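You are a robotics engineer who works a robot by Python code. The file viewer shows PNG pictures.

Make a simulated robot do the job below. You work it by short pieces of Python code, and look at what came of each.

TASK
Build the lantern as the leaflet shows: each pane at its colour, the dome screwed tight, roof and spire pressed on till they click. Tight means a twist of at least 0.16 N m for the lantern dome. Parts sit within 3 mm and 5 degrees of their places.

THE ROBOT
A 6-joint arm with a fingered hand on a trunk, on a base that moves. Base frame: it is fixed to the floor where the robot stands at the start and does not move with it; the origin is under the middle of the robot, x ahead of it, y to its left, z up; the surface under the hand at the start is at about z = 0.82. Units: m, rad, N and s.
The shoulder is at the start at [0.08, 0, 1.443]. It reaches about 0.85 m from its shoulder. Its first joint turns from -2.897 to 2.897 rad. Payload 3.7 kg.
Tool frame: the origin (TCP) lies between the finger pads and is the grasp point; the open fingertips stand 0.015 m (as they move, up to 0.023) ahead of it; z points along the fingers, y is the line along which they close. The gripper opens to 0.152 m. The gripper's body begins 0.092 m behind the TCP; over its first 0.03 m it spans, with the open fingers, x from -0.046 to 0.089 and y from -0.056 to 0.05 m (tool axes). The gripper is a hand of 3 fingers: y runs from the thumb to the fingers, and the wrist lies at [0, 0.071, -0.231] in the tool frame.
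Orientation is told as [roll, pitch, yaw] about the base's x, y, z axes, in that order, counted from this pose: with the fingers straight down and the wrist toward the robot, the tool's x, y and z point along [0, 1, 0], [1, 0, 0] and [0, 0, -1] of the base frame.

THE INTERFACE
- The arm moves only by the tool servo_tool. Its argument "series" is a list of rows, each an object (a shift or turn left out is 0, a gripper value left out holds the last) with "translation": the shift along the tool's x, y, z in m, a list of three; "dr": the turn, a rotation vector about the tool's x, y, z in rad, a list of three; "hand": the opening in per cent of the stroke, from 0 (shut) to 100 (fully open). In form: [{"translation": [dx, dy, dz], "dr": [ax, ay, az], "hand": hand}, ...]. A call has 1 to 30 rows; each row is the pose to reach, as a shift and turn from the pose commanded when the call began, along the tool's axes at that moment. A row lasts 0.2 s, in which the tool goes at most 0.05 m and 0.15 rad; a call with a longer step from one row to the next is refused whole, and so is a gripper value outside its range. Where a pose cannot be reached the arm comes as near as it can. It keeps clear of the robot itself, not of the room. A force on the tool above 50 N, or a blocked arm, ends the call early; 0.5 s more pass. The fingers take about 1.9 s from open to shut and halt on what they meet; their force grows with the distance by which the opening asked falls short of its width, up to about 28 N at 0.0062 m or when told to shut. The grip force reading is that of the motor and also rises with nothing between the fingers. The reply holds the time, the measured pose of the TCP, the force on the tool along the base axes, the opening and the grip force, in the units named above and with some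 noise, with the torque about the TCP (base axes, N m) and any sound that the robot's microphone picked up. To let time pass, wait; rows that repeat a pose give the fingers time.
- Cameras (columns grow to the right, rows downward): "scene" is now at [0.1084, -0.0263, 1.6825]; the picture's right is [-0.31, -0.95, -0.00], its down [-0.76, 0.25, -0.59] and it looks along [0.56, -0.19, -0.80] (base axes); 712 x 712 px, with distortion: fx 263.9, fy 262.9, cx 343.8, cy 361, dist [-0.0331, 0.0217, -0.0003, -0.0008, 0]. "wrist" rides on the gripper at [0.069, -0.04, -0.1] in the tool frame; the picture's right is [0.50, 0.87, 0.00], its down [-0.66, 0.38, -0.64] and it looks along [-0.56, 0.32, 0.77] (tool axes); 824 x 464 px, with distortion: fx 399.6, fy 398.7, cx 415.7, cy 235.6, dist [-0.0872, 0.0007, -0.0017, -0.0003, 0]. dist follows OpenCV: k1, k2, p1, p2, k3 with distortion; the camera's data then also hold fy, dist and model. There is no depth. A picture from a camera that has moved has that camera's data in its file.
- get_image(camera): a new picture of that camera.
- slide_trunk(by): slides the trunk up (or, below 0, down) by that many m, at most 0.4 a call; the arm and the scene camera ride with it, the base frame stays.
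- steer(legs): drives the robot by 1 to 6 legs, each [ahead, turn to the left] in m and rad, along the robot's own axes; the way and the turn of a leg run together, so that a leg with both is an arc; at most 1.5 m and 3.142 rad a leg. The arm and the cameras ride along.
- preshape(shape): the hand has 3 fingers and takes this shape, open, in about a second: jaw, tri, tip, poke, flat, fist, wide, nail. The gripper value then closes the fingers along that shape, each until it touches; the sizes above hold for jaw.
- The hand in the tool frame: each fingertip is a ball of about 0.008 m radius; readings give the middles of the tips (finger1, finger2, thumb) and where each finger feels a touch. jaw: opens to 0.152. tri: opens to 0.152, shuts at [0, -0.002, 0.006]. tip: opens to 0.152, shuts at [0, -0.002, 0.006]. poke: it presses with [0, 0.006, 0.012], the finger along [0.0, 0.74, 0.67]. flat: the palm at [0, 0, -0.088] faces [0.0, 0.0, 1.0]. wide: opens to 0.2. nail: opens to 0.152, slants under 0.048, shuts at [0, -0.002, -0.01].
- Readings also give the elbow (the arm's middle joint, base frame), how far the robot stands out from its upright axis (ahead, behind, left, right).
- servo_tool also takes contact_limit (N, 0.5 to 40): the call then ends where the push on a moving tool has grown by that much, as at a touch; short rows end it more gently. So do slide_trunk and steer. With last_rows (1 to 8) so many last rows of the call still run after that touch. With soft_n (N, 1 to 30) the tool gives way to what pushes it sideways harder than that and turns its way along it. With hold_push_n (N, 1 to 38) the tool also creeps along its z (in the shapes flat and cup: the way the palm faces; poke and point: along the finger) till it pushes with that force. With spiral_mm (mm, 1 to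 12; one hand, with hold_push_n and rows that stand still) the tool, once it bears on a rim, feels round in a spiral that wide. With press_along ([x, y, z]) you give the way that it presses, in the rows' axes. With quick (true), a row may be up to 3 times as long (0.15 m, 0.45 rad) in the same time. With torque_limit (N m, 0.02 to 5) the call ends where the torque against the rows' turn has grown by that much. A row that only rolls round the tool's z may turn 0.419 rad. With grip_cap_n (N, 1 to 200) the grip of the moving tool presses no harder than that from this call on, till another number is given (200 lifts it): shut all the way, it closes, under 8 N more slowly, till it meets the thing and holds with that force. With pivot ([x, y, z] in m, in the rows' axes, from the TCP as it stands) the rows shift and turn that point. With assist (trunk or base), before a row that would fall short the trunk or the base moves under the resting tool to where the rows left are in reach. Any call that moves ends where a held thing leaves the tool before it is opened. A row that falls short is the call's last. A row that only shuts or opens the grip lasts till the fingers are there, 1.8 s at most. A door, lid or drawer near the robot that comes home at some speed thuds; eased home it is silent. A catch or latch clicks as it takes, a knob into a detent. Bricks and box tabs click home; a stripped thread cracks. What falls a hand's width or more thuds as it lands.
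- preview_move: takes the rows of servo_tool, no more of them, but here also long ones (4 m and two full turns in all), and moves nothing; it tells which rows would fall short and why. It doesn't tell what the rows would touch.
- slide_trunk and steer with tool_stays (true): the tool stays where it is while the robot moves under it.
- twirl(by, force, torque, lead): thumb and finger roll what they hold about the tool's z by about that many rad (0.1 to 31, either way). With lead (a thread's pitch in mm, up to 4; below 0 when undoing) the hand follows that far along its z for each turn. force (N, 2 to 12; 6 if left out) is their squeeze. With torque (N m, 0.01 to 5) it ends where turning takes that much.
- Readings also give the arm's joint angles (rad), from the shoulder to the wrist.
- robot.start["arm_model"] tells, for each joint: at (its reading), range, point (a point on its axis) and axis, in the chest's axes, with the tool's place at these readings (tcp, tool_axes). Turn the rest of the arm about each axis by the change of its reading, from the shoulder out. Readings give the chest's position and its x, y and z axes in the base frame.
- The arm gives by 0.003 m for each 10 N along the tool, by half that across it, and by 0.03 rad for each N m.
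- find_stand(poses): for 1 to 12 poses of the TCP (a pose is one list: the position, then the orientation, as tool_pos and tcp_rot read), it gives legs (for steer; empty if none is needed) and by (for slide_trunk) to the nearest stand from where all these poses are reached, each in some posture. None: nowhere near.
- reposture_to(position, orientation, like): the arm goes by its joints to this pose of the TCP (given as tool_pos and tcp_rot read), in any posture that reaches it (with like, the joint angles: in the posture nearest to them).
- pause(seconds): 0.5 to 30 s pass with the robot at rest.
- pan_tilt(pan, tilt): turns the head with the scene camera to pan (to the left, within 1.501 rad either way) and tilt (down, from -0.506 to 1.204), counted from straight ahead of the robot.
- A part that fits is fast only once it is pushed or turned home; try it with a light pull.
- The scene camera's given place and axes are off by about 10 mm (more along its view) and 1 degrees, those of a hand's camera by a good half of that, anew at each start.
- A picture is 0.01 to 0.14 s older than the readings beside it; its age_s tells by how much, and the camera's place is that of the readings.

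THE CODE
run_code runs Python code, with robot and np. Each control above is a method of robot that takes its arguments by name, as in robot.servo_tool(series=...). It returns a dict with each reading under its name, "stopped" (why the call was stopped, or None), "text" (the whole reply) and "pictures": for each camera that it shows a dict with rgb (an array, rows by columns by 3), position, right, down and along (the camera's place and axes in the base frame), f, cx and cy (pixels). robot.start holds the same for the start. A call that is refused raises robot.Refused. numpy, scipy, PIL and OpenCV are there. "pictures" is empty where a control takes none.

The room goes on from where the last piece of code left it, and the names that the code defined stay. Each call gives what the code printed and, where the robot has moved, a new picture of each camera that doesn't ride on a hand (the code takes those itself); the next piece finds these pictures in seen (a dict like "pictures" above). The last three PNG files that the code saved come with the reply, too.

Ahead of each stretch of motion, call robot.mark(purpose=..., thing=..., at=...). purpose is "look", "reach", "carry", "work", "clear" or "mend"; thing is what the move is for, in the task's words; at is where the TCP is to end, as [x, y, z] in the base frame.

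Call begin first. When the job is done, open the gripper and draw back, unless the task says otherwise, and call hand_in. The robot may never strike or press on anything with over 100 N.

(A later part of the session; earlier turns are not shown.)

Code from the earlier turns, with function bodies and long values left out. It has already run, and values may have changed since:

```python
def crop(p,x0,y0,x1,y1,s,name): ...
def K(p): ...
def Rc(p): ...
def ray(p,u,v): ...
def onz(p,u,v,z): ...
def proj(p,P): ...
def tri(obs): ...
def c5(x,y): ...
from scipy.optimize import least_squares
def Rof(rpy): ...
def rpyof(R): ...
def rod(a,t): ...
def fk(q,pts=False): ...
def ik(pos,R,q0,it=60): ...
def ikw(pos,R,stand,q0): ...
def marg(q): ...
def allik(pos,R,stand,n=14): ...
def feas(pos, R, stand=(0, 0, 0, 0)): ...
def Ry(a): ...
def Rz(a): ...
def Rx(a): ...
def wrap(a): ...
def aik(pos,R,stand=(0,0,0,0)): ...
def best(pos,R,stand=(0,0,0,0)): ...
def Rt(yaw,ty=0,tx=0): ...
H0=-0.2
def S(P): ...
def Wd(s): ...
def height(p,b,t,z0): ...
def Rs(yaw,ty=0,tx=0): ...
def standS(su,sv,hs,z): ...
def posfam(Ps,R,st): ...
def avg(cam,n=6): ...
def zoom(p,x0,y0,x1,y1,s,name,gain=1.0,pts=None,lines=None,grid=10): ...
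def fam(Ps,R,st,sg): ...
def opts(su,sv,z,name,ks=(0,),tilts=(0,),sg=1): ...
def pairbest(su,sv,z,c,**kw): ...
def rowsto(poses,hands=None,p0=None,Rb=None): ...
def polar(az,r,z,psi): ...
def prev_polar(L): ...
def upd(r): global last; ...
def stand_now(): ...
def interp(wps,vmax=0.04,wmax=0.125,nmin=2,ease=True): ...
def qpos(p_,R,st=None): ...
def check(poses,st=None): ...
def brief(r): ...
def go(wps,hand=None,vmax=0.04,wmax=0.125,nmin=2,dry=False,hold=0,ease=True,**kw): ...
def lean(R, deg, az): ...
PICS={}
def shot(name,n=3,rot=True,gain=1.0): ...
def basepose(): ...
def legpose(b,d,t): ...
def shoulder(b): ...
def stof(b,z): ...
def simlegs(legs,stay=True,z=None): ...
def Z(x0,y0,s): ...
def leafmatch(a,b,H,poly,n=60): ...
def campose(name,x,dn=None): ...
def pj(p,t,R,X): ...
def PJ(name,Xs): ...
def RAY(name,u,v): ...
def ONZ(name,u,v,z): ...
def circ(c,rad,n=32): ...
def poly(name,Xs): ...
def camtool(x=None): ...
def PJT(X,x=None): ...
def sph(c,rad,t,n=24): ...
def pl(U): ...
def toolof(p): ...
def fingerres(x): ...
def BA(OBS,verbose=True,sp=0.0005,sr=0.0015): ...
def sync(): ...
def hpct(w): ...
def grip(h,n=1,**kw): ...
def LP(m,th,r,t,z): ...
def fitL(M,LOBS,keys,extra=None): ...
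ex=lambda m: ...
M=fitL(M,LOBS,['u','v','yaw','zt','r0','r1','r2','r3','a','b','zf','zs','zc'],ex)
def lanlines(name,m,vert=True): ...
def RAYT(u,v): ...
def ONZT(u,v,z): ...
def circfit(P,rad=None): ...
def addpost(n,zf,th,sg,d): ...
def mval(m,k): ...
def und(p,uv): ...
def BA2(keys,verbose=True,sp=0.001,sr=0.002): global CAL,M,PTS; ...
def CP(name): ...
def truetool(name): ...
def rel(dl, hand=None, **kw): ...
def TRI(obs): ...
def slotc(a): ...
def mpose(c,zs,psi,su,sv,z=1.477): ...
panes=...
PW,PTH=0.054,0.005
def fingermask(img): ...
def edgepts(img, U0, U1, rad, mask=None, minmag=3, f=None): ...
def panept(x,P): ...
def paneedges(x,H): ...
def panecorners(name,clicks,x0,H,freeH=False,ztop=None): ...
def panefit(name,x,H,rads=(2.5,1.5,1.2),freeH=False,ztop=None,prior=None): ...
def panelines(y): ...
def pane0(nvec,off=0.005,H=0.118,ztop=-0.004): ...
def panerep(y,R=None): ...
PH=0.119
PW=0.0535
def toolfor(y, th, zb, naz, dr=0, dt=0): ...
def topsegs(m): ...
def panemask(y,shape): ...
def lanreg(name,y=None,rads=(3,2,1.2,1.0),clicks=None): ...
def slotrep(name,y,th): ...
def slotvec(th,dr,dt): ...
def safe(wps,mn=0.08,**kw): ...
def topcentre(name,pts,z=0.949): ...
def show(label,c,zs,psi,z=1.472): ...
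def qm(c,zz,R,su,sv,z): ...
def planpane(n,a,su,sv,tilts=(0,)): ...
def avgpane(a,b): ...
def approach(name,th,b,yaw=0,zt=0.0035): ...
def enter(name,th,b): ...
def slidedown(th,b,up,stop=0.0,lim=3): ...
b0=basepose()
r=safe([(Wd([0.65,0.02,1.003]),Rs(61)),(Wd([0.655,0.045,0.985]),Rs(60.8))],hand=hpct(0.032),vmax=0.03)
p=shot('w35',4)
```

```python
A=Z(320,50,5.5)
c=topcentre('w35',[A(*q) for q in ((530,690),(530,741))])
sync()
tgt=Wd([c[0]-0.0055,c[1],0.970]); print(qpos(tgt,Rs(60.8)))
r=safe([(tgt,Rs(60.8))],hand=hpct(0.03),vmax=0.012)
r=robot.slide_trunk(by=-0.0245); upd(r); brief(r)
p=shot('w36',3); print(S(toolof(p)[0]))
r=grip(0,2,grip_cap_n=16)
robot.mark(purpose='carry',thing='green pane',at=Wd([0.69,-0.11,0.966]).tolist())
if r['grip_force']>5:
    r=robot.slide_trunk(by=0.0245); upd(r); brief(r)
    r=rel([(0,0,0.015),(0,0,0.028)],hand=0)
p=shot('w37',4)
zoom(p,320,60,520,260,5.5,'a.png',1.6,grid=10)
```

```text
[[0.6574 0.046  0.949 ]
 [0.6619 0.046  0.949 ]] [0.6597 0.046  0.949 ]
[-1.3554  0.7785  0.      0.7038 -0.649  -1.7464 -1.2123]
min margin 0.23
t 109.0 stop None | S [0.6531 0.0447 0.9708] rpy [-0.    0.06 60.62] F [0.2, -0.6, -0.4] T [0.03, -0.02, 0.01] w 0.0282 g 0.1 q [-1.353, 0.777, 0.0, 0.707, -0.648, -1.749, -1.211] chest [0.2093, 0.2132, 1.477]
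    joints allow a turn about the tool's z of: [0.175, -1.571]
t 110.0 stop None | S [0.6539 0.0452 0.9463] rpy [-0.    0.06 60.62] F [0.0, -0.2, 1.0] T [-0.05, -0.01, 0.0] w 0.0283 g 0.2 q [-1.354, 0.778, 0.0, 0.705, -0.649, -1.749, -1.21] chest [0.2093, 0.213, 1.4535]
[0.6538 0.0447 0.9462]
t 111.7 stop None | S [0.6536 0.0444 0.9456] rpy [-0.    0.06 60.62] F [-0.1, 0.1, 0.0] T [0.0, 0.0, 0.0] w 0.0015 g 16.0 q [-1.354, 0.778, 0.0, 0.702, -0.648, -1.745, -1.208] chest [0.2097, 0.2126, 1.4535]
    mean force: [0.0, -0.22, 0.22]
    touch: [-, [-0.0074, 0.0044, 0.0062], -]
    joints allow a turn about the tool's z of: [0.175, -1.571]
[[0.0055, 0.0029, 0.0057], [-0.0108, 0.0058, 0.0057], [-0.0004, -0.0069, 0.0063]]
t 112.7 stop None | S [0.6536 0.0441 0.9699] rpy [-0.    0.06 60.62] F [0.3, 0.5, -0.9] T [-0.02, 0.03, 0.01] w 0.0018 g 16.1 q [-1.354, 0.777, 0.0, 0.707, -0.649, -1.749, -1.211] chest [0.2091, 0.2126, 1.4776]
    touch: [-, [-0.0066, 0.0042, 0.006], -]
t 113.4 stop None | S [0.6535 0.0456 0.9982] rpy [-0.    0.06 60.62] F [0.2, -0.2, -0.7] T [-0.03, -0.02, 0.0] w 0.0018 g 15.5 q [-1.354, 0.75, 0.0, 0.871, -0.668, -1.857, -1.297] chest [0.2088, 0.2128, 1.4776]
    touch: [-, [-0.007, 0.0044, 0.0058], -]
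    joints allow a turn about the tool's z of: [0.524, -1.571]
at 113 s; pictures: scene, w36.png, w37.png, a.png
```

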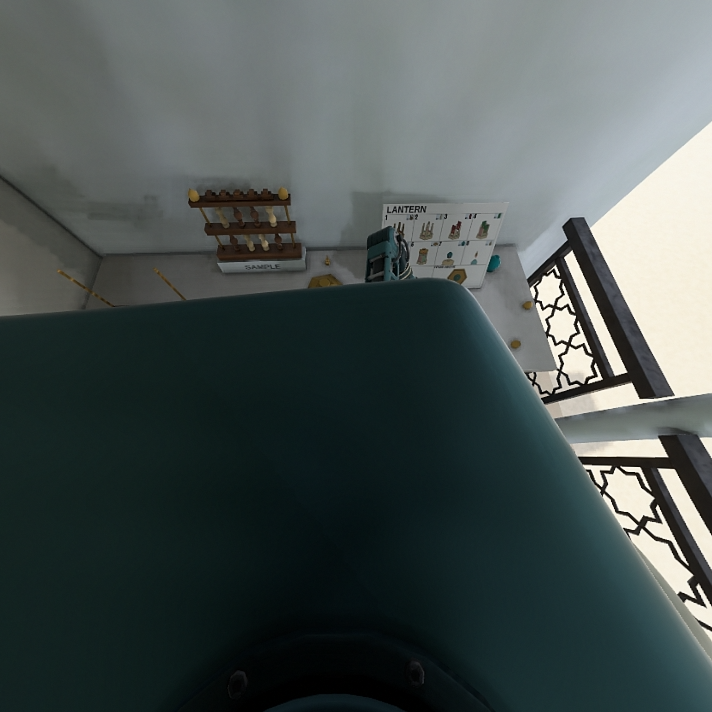

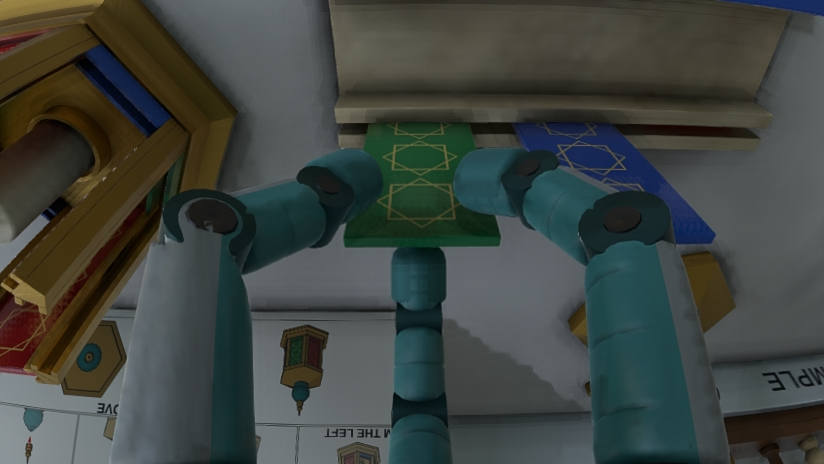

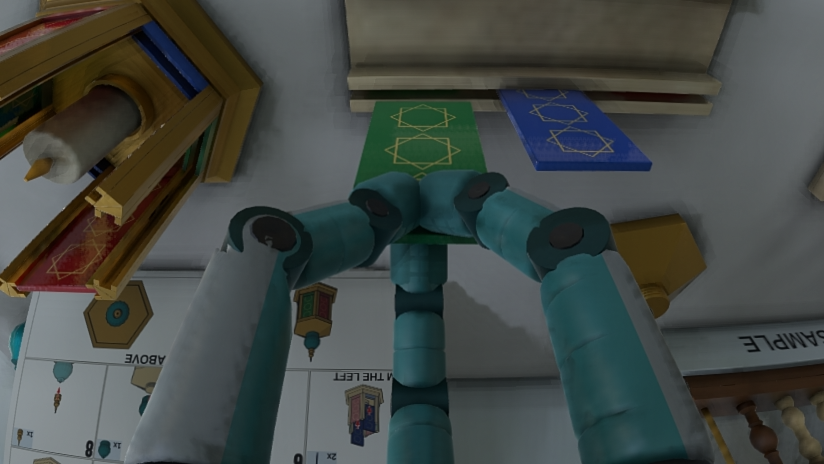

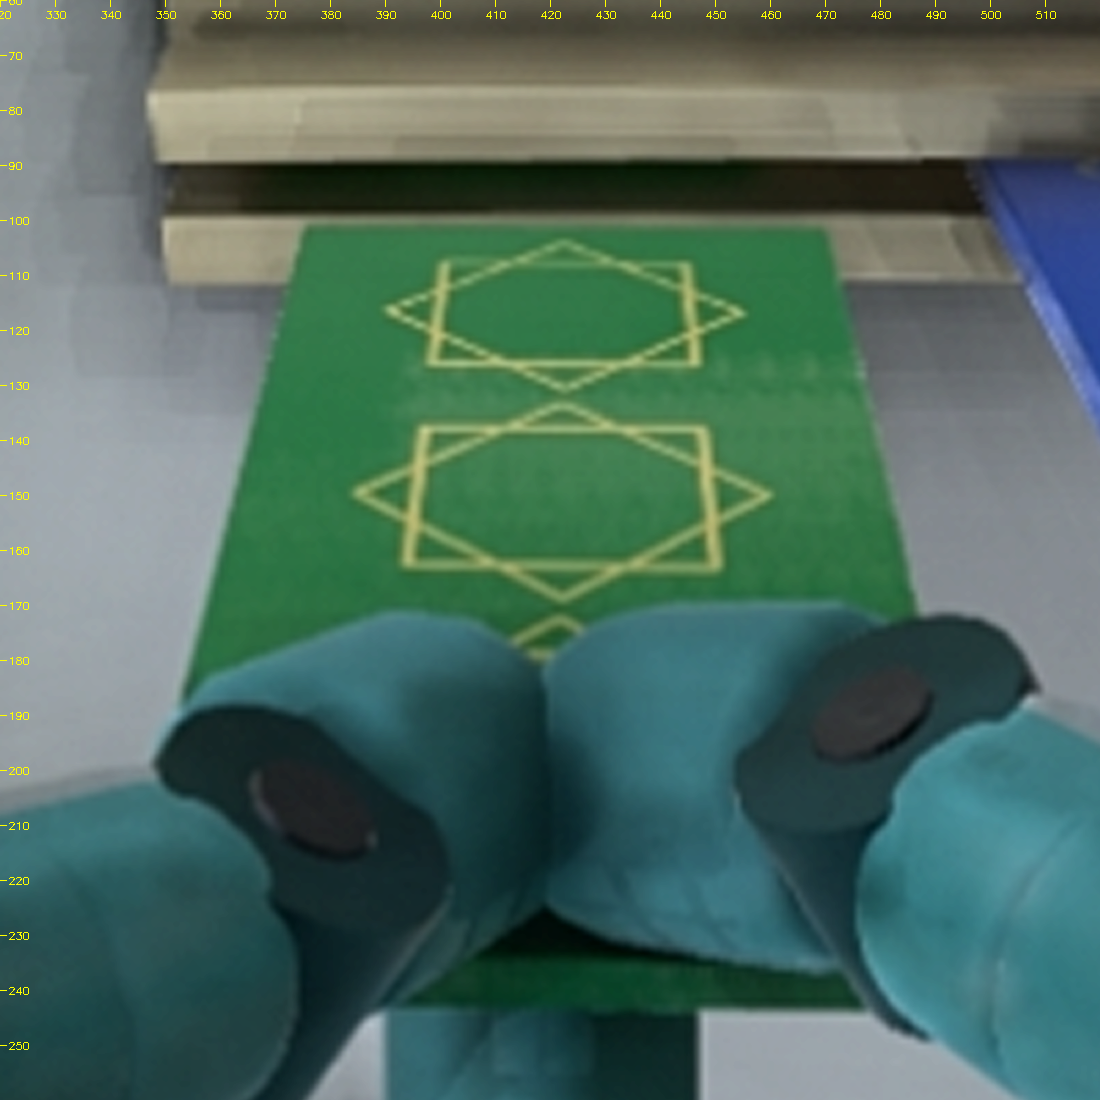

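```python
y0=np.r_[pane0((-0.866,0.5),0.0055,PH,-0.003),PH]
y36=panefit('w36',y0,PH,rads=(3,2,1.2)); panerep(y36)
A=Z(320,60,5.5)
print(PJT(panept(y0,[[-PTH/2,PW/2,0],[-PTH/2,-PW/2,0]])))
sg=1 if PJT(panept(y0,[-PTH/2,PW/2,0]))[0,0]<418 else -1
def res(z):
    o=[PJT(panept(z,[-PTH/2,sg*PW/2,0]))[0]-A(305,226),PJT(panept(z,[-PTH/2,-sg*PW/2,0]))[0]-A(828,227)]
    def dl(P0,P1,q):
        U=PJT(panept(z,np.linspace(P0,P1,40)));i=np.argmin(np.linalg.norm(U[:-1]-q,axis=1));t=U[i+1]-U[i];t/=np.linalg.norm(t);return t[0]*(q[1]-U[i][1])-t[1]*(q[0]-U[i][0])
    o.append([dl([-PTH/2,sg*PW/2,0],[-PTH/2,sg*PW/2,PH],np.array(A(184,690))),dl([-PTH/2,-sg*PW/2,0],[-PTH/2,-sg*PW/2,PH],np.array(A(919,610))),dl([PTH/2,-PW/2,PH],[PTH/2,PW/2,PH],np.array(A(400,1008))),dl([PTH/2,-PW/2,PH],[PTH/2,PW/2,PH],np.array(A(850,1010))),(panept(z,[0,0,PH])[0,2]+0.003)/0.001])
    return np.concatenate(o)
s=least_squares(res,y0[:6],x_scale=0.003);print(s.fun.round(2));y=np.r_[s.x,PH];panerep(y)
y2=panefit('w37',y,PH,rads=(1.2,1.0),ztop=-0.003);panerep(y2)
zoom(PICS['w37'],320,60,520,260,5.5,'a.png',1.6,grid=10,lines=panelines(y2))
zoom(PICS['w36'],320,100,520,260,5.5,'b.png',1.6,grid=10,lines=panelines(y36))
```

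```text
pane fit n 165 median 0.10255318697336373 H 0.119 top z -0.002907012345479687
bottom in tool [-0.0045  0.0027  0.1161] top [-0.0038  0.0034 -0.0029] normal az in tool 150.37 lean normal -0.15 lean in plane 0.49
[[463.4422 102.8384]
 [369.957  102.9811]]
[ 0.59 -0.02 -0.57 -0.11  0.16 -0.19  0.12 -0.03 -0.44]
bottom in tool [-0.0019  0.0052  0.1155] top [-0.0022  0.0022 -0.0034] normal az in tool 149.60 lean normal -0.63 lean in plane -1.29
pane fit n 156 median 0.11621021976397838 H 0.119 top z -0.003954715666193487
bottom in tool [-0.0021  0.0049  0.115 ] top [-0.0017  0.002  -0.004 ] normal az in tool 149.79 lean normal -0.87 lean in plane -1.11
at 113 s; pictures: a.png, b.png
```

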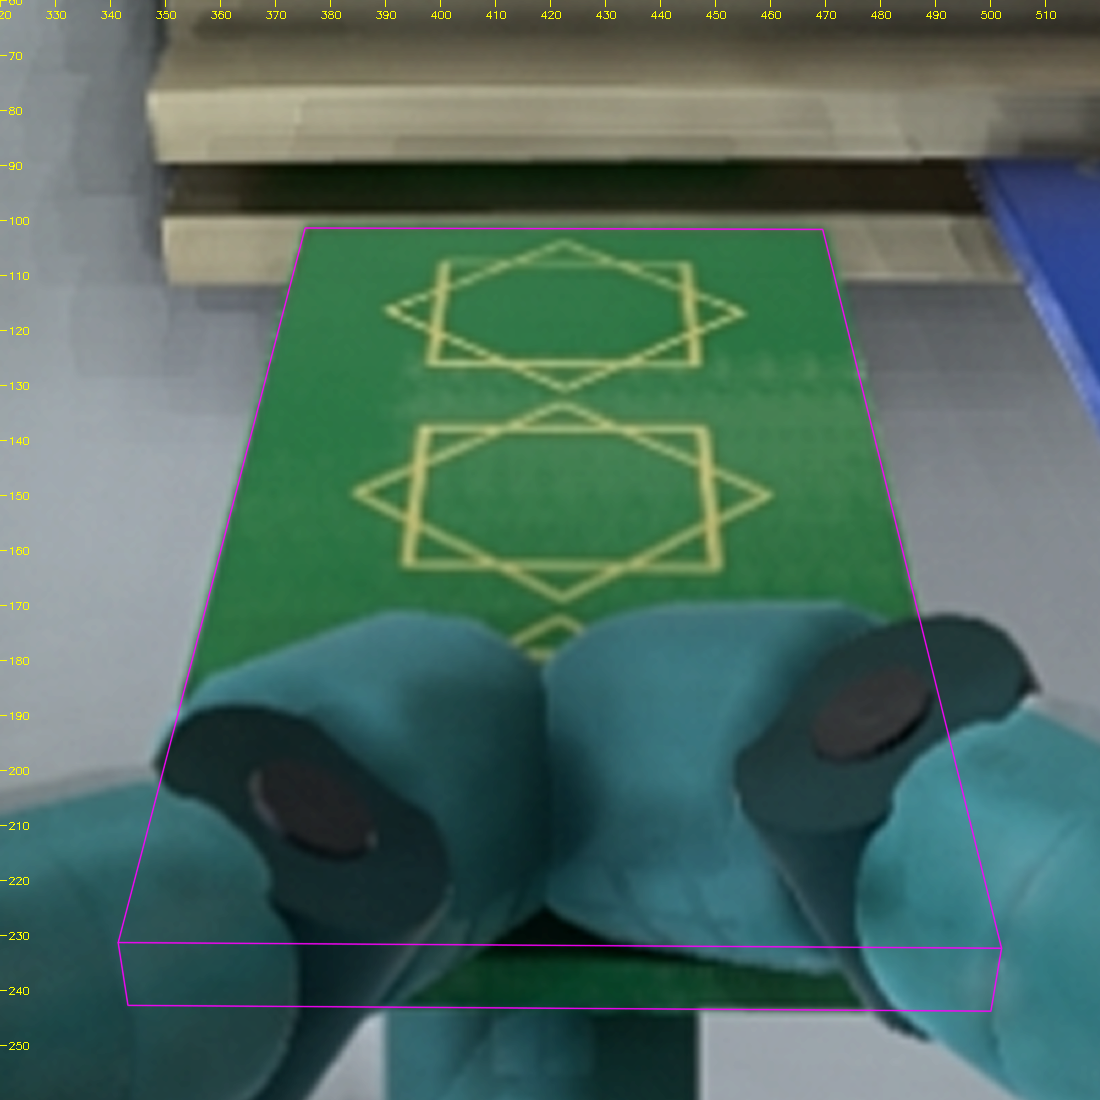

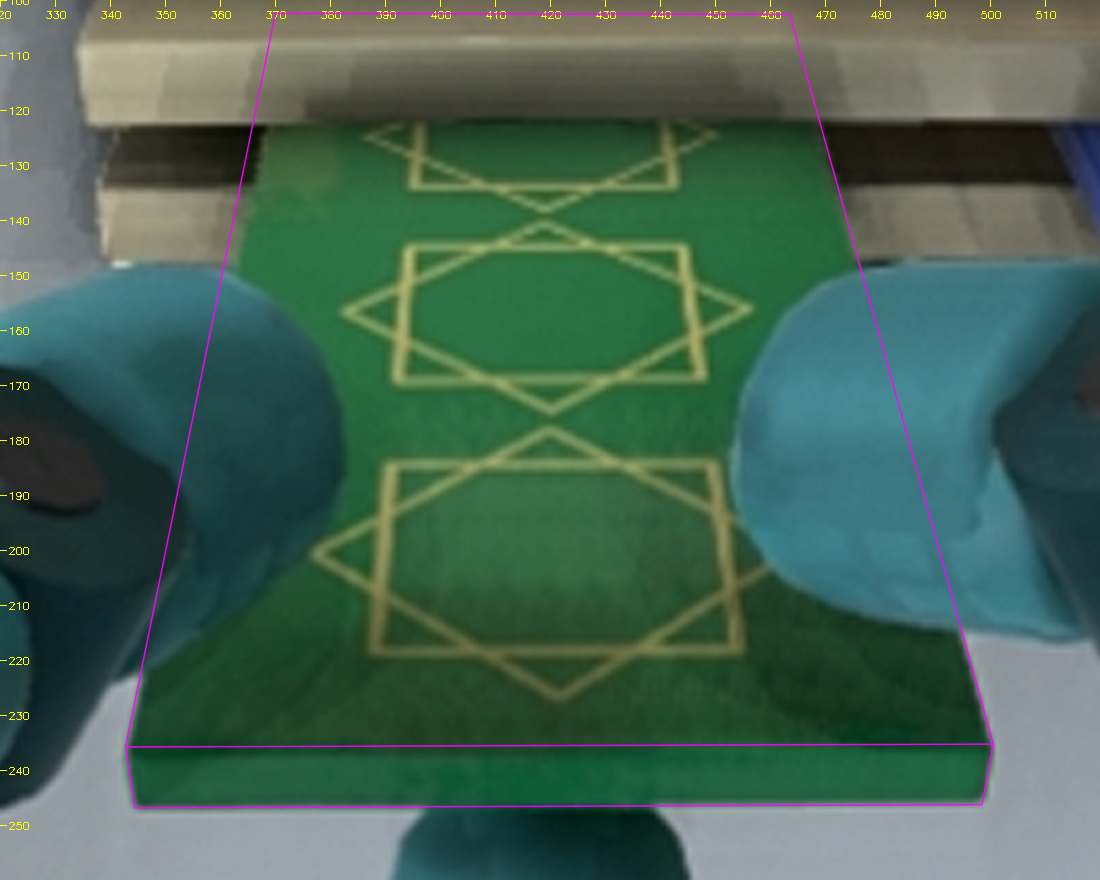

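```python
PTH=0.0045
s=least_squares(res,y0[:6],x_scale=0.003);y=np.r_[s.x,PH]
y2=panefit('w37',y,PH,rads=(1.2,1.0),ztop=-0.003);YP=avgpane(y,y2);panerep(YP)
T=toolfor(YP,60,M['zt']+0.012,60);print(S(T[0]),np.degrees(rpyof(Rz(-H0)@T[1])))
print(qpos(*T),qpos(T[0]-[0,0,0.135],T[1]))
sync()
wps=[(Wd([0.675,0.035,1.05]),Rs(75)),(Wd([0.695,0.01,1.1]),Rs(95)),(T[0]+Wd([0,0.03,0.008]),Rs(117)),T]
print(check(interp(wps)))
```

```text
pane fit n 156 median 0.10118808666455098 H 0.119 top z -0.004310948155611921
bottom in tool [-0.0017  0.0049  0.115 ] top [-0.002   0.0021 -0.004 ] normal az in tool 149.67 lean normal -0.56 lean in plane -1.23
[ 0.693  -0.1093  1.0975] [ -0.1369   1.3464 120.4713]
[-1.0603  0.8131  0.      1.1118 -0.4069 -1.3241 -2.5416] [-1.0603  0.8592  0.      0.4971 -0.555  -0.8158 -2.2447]
0.16(5) 0.17(5) 0.20(5) 0.23(5) 0.28(5) 0.35(5) 0.43(5) 0.52(5) 0.50(6) 0.46(6)
at 113 s; pictures: none, as the robot has not moved
```

```python
r=safe(wps,vmax=0.04,mn=0.05)
p=shot('w38',5)
lanreg('w38',YP);b,up,yaw=slotrep('w38',YP,60)
y2=panefit('w38',YP,PH,rads=(1.2,1.0),ztop=-0.004);slotrep('w38',y2,60)
zoom(p,290,0,550,180,5,'a.png',1.7,grid=10,lines=panelines(YP)+lanlines('w38',M,False))
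```

```text
min margin 0.16
t 115.9 stop None | S [ 0.6943 -0.1092  1.0961] rpy [ -0.29   0.92 120.44] F [-0.1, -0.2, -1.0] T [0.01, 0.02, 0.0] w 0.0018 g 15.8 q [-1.059, 0.817, 0.0, 1.107, -0.4, -1.326, -2.541] chest [0.209, 0.2128, 1.4776]
    touch: [-, [-0.0069, 0.0045, 0.006], -]
    joints allow a turn about the tool's z of: [0.873, -0.349]
lan reg n 161 median 0.19906568081858458 dn [ 0.0007 -0.0001 -0.0027  0.     -0.0003  0.0006]
bottom (radial,tang,z) mm [2.12 0.52 8.32] ends [ 2.14 27.27  8.43] [  2.1  -26.23   8.21] lean rad -0.42 tang -0.22 yaw -0.04
pane fit n 155 median 0.08402451665474948 H 0.119 top z -0.0032736769893301487
bottom (radial,tang,z) mm [1.39 0.8  7.64] ends [ 1.42 27.55  7.85] [  1.36 -25.95   7.43] lean rad 0.37 tang -0.44 yaw -0.07
at 116 s; pictures: scene, w38.png, a.png
```

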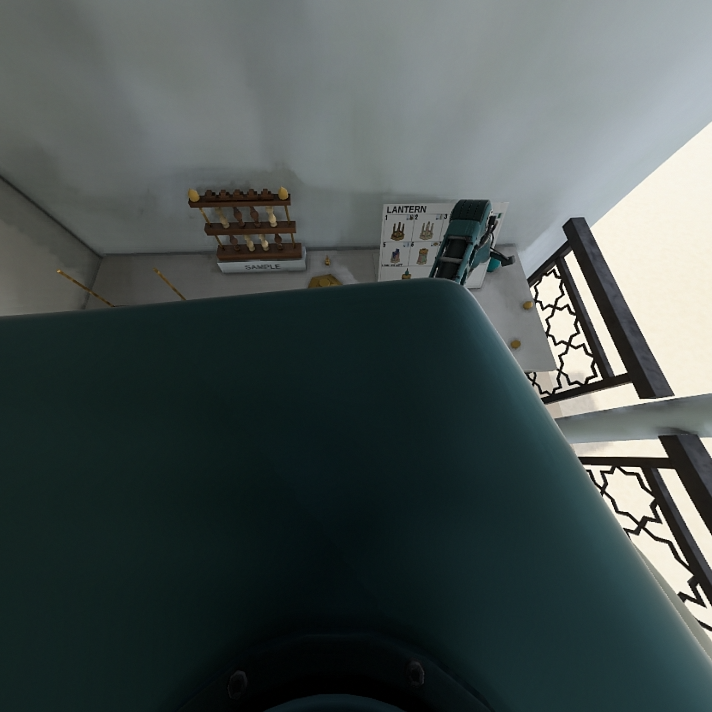

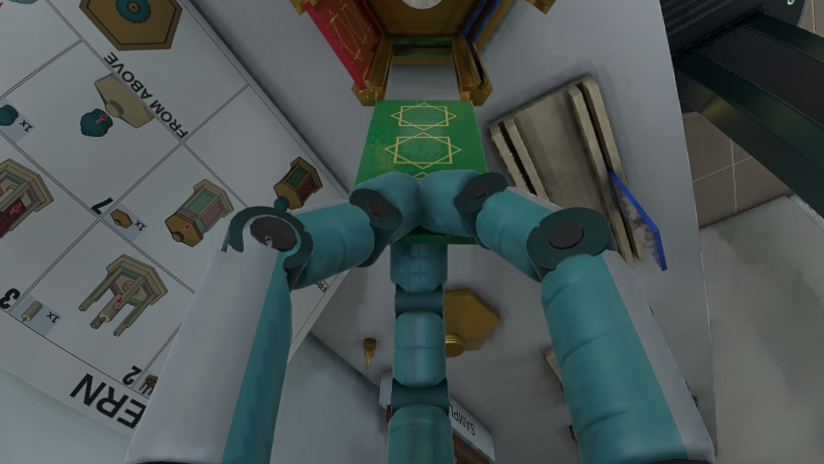

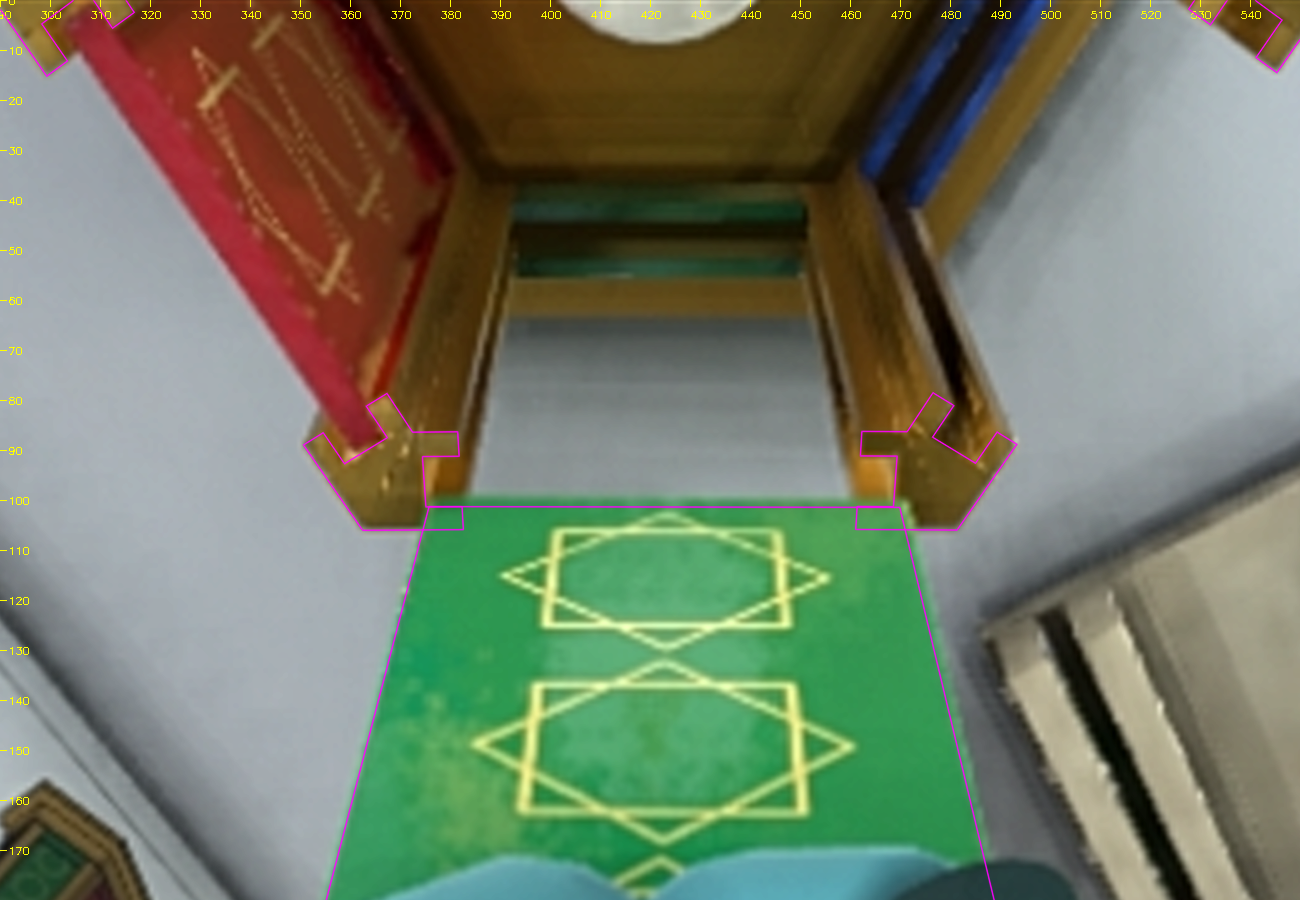

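```python
YP=y2.copy(); b,up,yaw=slotrep('w38',YP,60)
b,up,yaw=approach('w39',60,b,0)
YP=panefit('w39',YP,PH,rads=(1.2,1.0),ztop=-0.0035);b,up,yaw=slotrep('w39',YP,60)
zoom(PICS['w39'],340,60,500,140,8,'b.png',1.7,grid=10,lines=panelines(YP)+lanlines('w39',M,False))
if abs(b[0])<0.001 and abs(b[1])<0.0012:
    b,up,yaw=enter('w40',60,b)
```

```text
bottom (radial,tang,z) mm [1.39 0.8  7.64] ends [ 1.42 27.55  7.85] [  1.36 -25.95   7.43] lean rad 0.37 tang -0.44 yaw -0.07
t 116.6 stop None | S [ 0.6937 -0.111   1.0924] rpy [ -0.29   1.03 120.32] F [-0.7, 0.5, 0.2] T [-0.01, -0.04, 0.03] w 0.0018 g 16.5 q [-1.056, 0.819, 0.0, 1.089, -0.401, -1.309, -2.536] chest [0.209, 0.2128, 1.4776]
    touch: [-, [-0.0065, 0.0043, 0.0062], -]
    joints allow a turn about the tool's z of: [0.873, -0.349]
lan reg n 167 median 0.15046019307772146 dn [-0.0009  0.0001 -0.0021  0.0001 -0.0001  0.0007]
bottom (radial,tang,z) mm [-0.16 -1.07  4.01] ends [-0.12 25.68  4.23] [ -0.2  -27.82   3.79] lean rad 0.38 tang -0.47 yaw -0.08
pane fit n 155 median 0.12438987326798319 H 0.119 top z -0.003490611820952061
bottom (radial,tang,z) mm [-0.24 -1.02  4.23] ends [-0.18 25.73  4.45] [ -0.31 -27.77   4.  ] lean rad 0.32 tang -0.48 yaw -0.13
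t 118.0 stop None | S [ 0.6934 -0.1112  1.079 ] rpy [ -0.29   1.03 120.32] F [0.5, -0.4, 0.3] T [0.0, 0.0, 0.0] w 0.0018 g 16.0 q [-1.058, 0.806, 0.0, 1.063, -0.407, -1.274, -2.52] chest [0.2089, 0.2127, 1.4776]
    touch: [-, [-0.0064, 0.004, 0.0065], -]
    joints allow a turn about the tool's z of: [0.873, -0.349]
lan reg n 168 median 0.12954870820148942 dn [-0.0001  0.0001 -0.0017  0.0001 -0.0002  0.0004]
bottom (radial,tang,z) mm [ 0.17  0.24 -9.36] ends [ 0.26 26.99 -9.15] [  0.08 -26.51  -9.57] lean rad 0.37 tang -0.46 yaw -0.19
at 118 s; pictures: scene, b.png, w40.png, a.png
```

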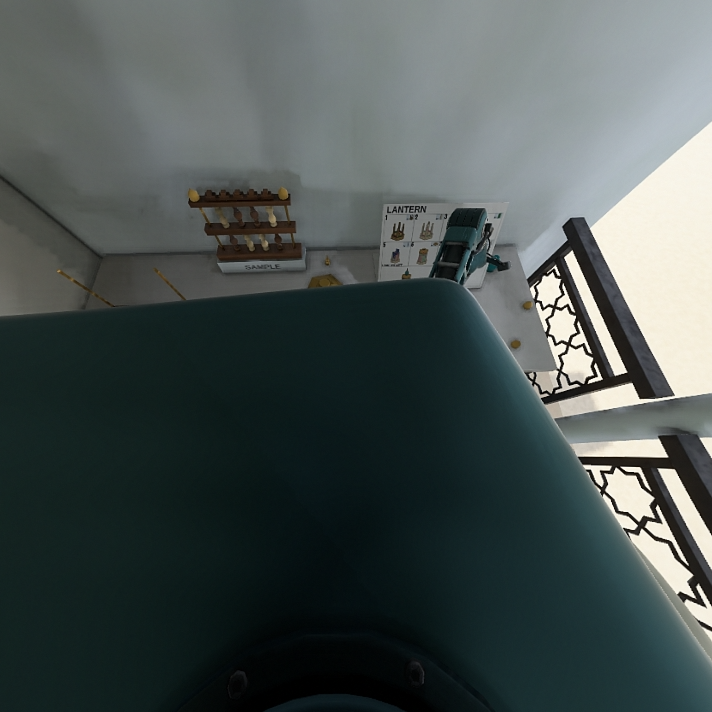

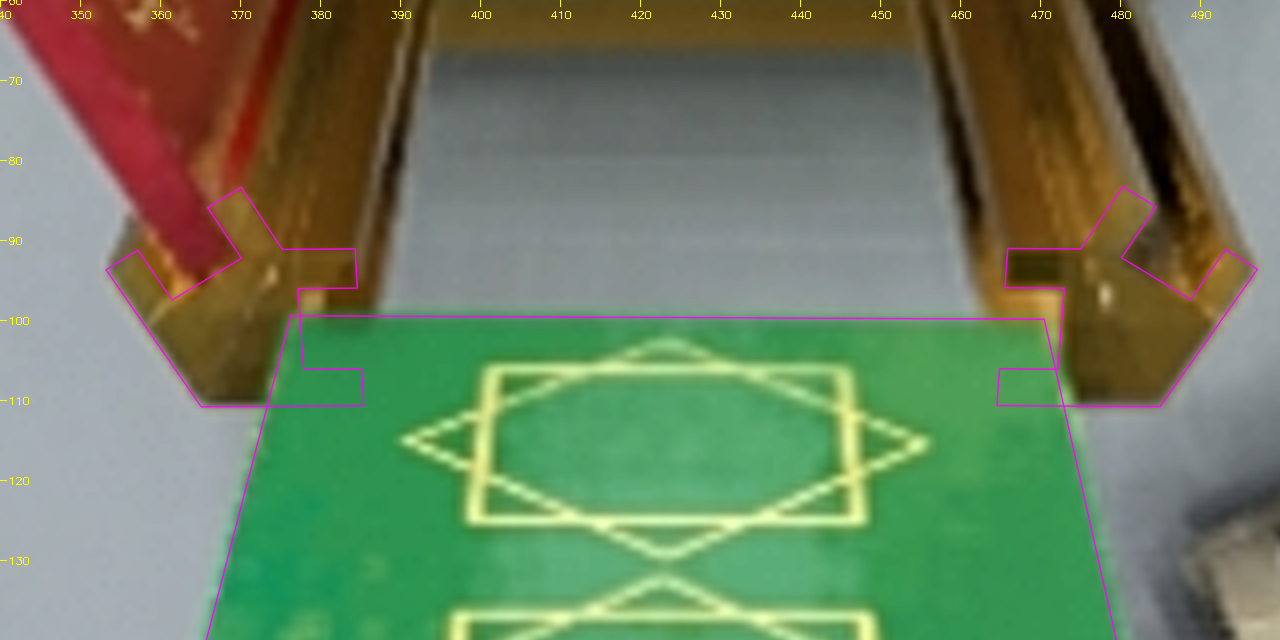

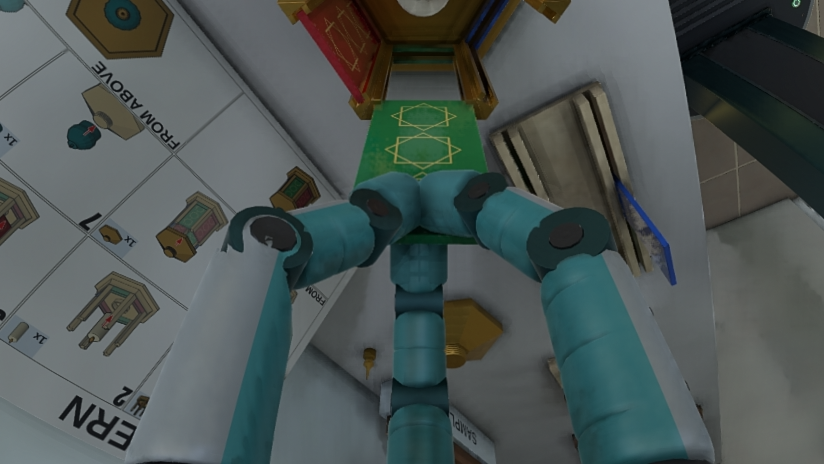

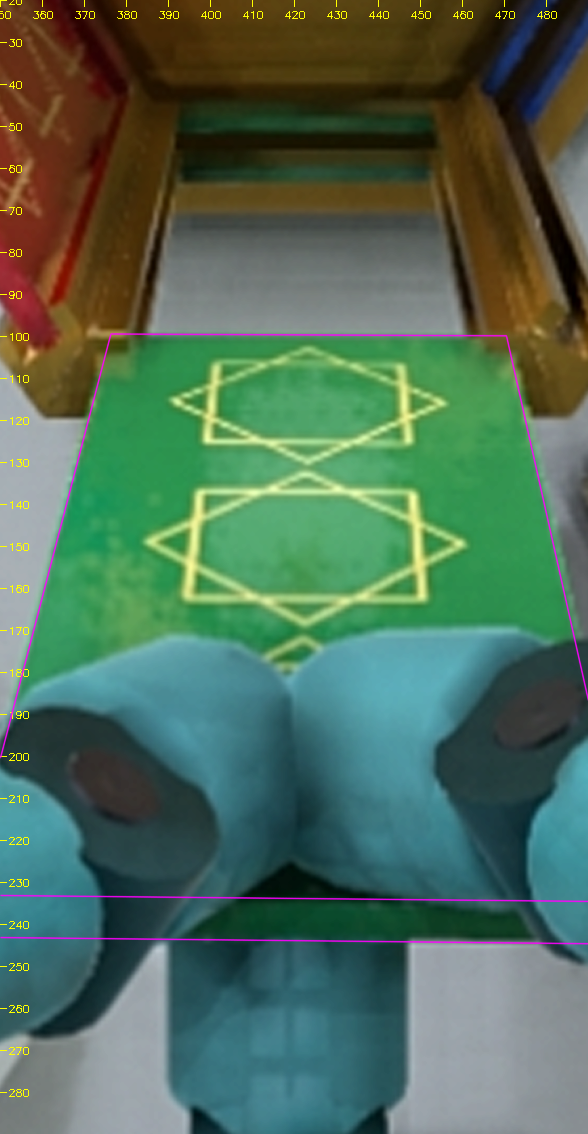

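```python
r=slidedown(60,b,up)
p=shot('w41',4); lanreg('w41',YP); b,up,yaw=slotrep('w41',YP,60)
if b[2]<-0.116:
    robot.mark(purpose='clear',thing='green pane',at=Wd([0.693,-0.11,1.0]).tolist())
    r=grip(hpct(0.021))
    if 'touch' not in r['text']:
        r=rel([(0,0,0.008),(0,0,0.026),(0,0,0.042)])
p=shot('w42',3)
```

```text
corr [-0.0011 -0.0005] depth 0.11103958400645401 [-1.0581  0.8593  0.      0.5136 -0.5381 -0.8323 -2.2606]
t 123.9 stop stopped in row 10: the force on the tool changed by as much as was asked; the commanded pose now lies on the row's line, as far along as the tool got | S [ 0.694  -0.1098  0.9682] rpy [ -0.29   1.03 120.32] F [-0.7, 0.2, 0.0] T [0.04, -0.03, -0.01] w 0.0019 g 16.1 q [-1.056, 0.841, 0.0, 0.559, -0.524, -0.853, -2.283] chest [0.2087, 0.2129, 1.4775]
    touch: [-, [-0.0076, 0.0042, 0.0056], -]
    joints allow a turn about the tool's z of: [0.175, -0.349]
    stopped in row 10: the force on the tool changed by as much as was asked; the commanded pose now lies on the row's line, as far along as the tool got
lan reg n 110 median 0.2887226236172794 dn [ 0.0001 -0.0005  0.0007 -0.     -0.0002 -0.0004]
bottom (radial,tang,z) mm [  -1.54   -0.49 -118.02] ends [  -1.44   26.26 -117.82] [  -1.63  -27.24 -118.22] lean rad 0.33 tang -0.43 yaw -0.21
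t 125.2 stop None | S [ 0.6938 -0.1099  0.9678] rpy [ -0.29   1.03 120.32] F [0.6, -0.2, -0.8] T [0.0, -0.04, 0.0] w 0.0212 g 0.0 q [-1.056, 0.841, 0.0, 0.557, -0.525, -0.852, -2.281] chest [0.2088, 0.2128, 1.4776]
    mean force: [0.21, -0.14, 0.64]
    joints allow a turn about the tool's z of: [0.175, -0.349]
[[0.0154, 0.0093, 0.0062], [-0.0167, 0.0095, 0.0059], [-0.0001, -0.0188, 0.0073]]
t 126.2 stop None | S [ 0.6926 -0.1097  1.0095] rpy [ -0.4    1.15 120.38] F [-0.3, 0.2, 1.1] T [0.03, 0.02, 0.0] w 0.0206 g 0.0 q [-1.054, 0.785, 0.0, 0.84, -0.45, -1.051, -2.41] chest [0.2088, 0.2128, 1.4776]
    joints allow a turn about the tool's z of: [0.524, -0.349]
at 126 s; pictures: scene, w41.png, w42.png
```

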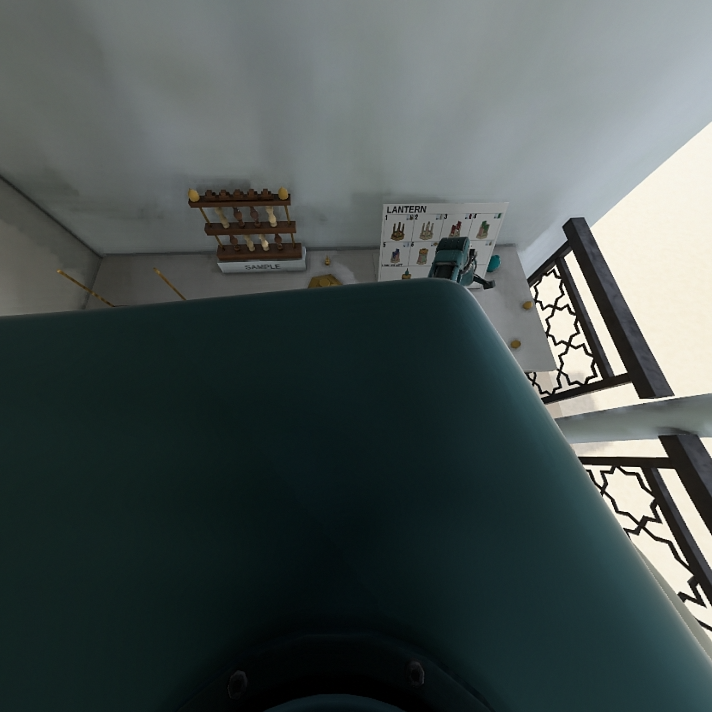

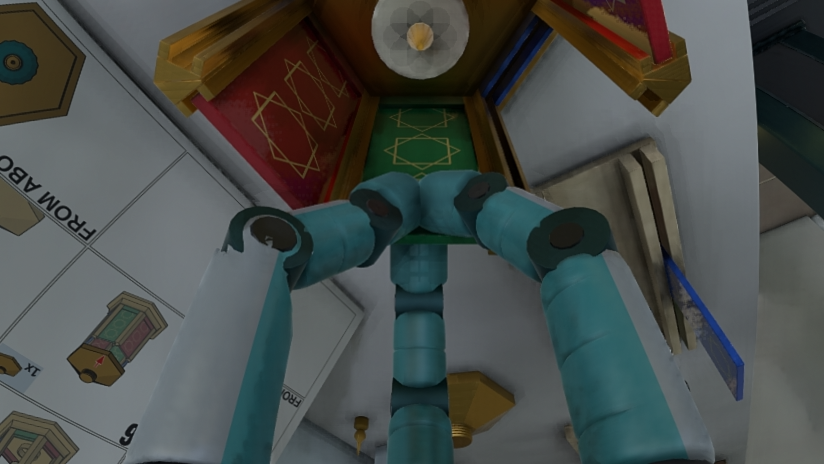

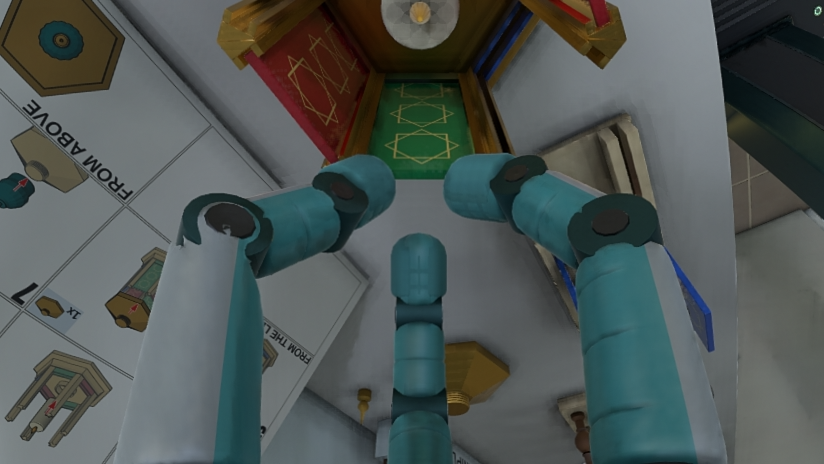

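```python
robot.mark(purpose='reach',thing='blue pane',at=Wd([0.577,0.124,0.9465]).tolist())
sync(); simlegs([[0.205,0]])
r=robot.steer(legs=[[0.205,0.0]],tool_stays=True); upd(r); brief(r); print(shoulder(basepose()))
sync()
r=safe([(Wd([0.665,-0.05,1.015]),Rs(135)),(Wd([0.588,0.1,1.005]),Rs(175)),(Wd([0.577,0.124,0.985]),Rs(180.8))],hand=hpct(0.032))
p=shot('w43',4); print(S(toolof(p)[0]))
zoom(p,350,20,480,220,5.5,'a.png',1.6,grid=10)
```

```text
centre [0.1815 0.0459] head -84.6 sh [ 0.189  -0.0337] ['0.63/66', '0.69/71', '0.65/77', '0.57/83']
t 131.1 stop None | S [ 0.6911 -0.1088  1.0081] rpy [ -0.23   1.03 120.38] F [0.0, 0.1, 0.5] T [-0.02, -0.02, 0.0] w 0.0206 g 0.0 q [-1.45, 0.529, 0.0, 1.321, -0.593, -1.442, -2.173] chest [0.1885, 0.0108, 1.4763]
[ 0.1901 -0.0316]
min margin 0.28
t 133.6 stop None | S [0.5794 0.1243 0.9859] rpy [   0.23    0.23 -179.35] F [-0.4, 0.6, -0.3] T [0.01, -0.02, 0.0] w 0.0338 g 0.1 q [-1.932, 0.188, 0.0, 1.773, -0.293, -1.321, -2.721] chest [0.1886, 0.0103, 1.4763]
    joints allow a turn about the tool's z of: [1.396, -0.175]
[0.5777 0.1236 0.9834]
at 134 s; pictures: scene, w43.png, a.png
```

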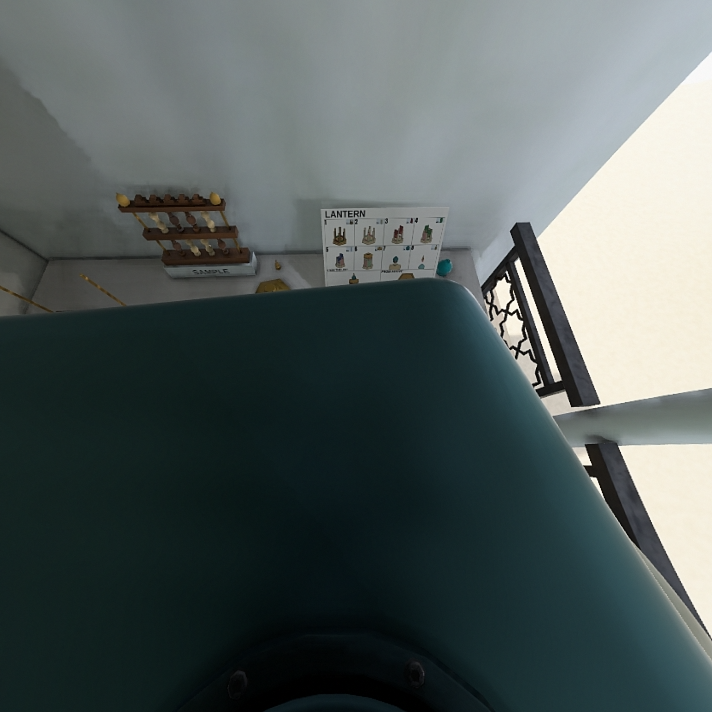

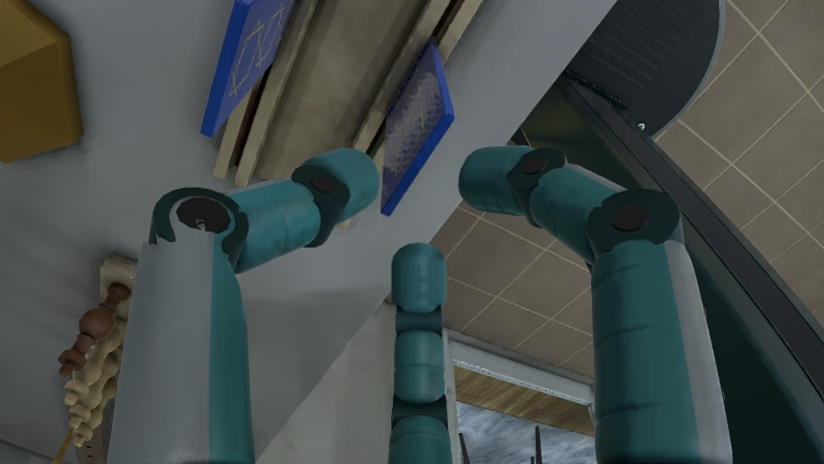

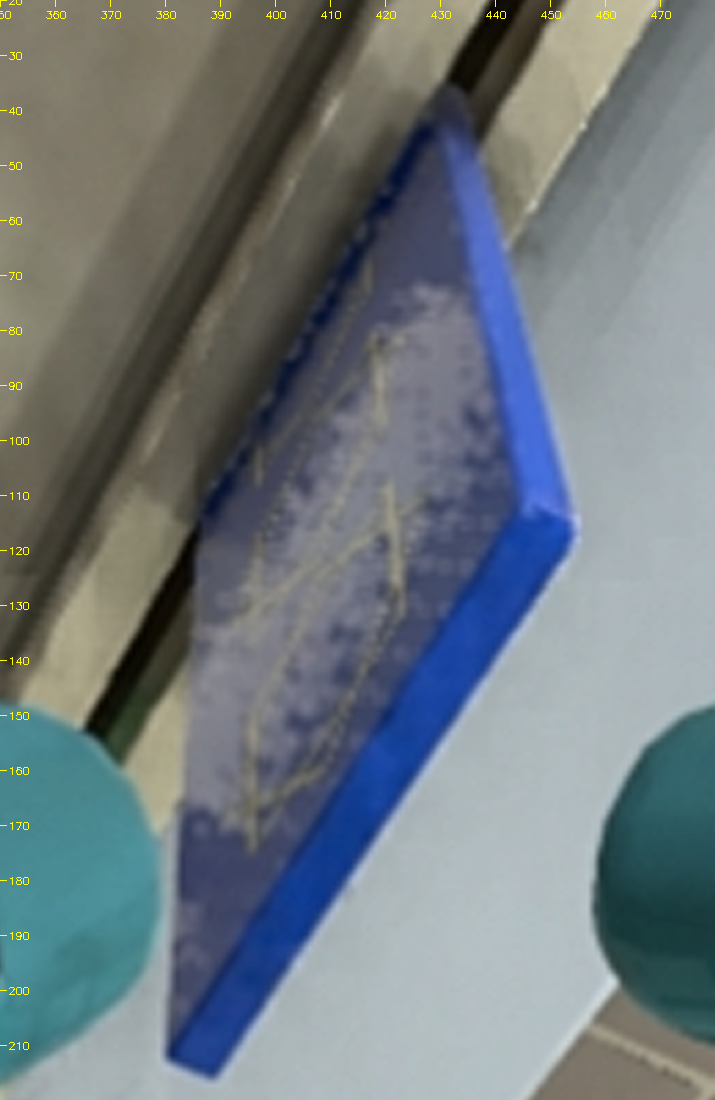

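```python
A=Z(350,20,5.5)
c=topcentre('w43',[A(*q) for q in ((520,500),(580,529),(214,1082),(163,1059))])
sync()
r=safe([(Wd([c[0]-0.0045,c[1],0.946]),Rs(180.8))],hand=hpct(0.03),vmax=0.016)
r=grip(0,2,grip_cap_n=16)
robot.mark(purpose='carry',thing='blue pane',at=Wd([0.693,-0.198,0.966]).tolist())
if r['grip_force']>5:
    r=rel([(0,0,0.006),(0,0,0.018),(0,0,0.036),(0,0,0.055)],hand=0)
p=shot('w44',4)
zoom(p,330,30,510,300,4.2,'a.png',1.6,grid=20,lines=None)
```

```text
[[0.5826 0.0963 0.949 ]
 [0.578  0.0959 0.949 ]
 [0.5771 0.1496 0.949 ]
 [0.5817 0.1496 0.949 ]] [0.5798 0.1228 0.949 ]
min margin 0.30
t 134.8 stop None | S [0.5757 0.1221 0.9478] rpy [  -0.11   -0.06 -179.23] F [0.3, -0.6, 0.6] T [0.01, 0.04, 0.0] w 0.0299 g 0.0 q [-1.93, 0.162, 0.0, 1.665, -0.297, -1.192, -2.684] chest [0.1884, 0.0105, 1.4763]
    joints allow a turn about the tool's z of: [1.571, -0.175]
t 136.5 stop None | S [0.5758 0.1219 0.9477] rpy [  -0.11   -0.06 -179.23] F [0.0, -0.3, 0.3] T [0.0, -0.06, -0.02] w 0.0086 g 15.5 q [-1.929, 0.161, 0.0, 1.665, -0.297, -1.192, -2.684] chest [0.1884, 0.0104, 1.4763]
    mean force: [-0.07, 0.25, 0.14]
    touch: [[0.0094, -0.0009, 0.0034], [-0.0087, -0.0014, 0.0036], [0.0003, -0.0065, 0.0061]]
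    joints allow a turn about the tool's z of: [1.571, -0.175]
[[0.0077, 0.0044, 0.0046], [-0.0078, 0.0047, 0.003], [-0.0001, -0.0121, 0.0057]]
t 137.7 stop None | S [0.5759 0.1218 1.0032] rpy [  -0.11    0.06 -179.23] F [0.3, 0.2, 0.0] T [-0.02, 0.03, 0.0] w 0.0078 g 15.9 q [-1.929, 0.195, 0.0, 1.834, -0.279, -1.384, -2.745] chest [0.1884, 0.0104, 1.4762]
    touch: [[0.006, -0.0009, 0.0055], [-0.0056, -0.0016, 0.006], [-0.0007, -0.0071, 0.0059]]
    joints allow a turn about the tool's z of: [1.222, -0.175]
at 138 s; pictures: scene, w44.png, a.png
```

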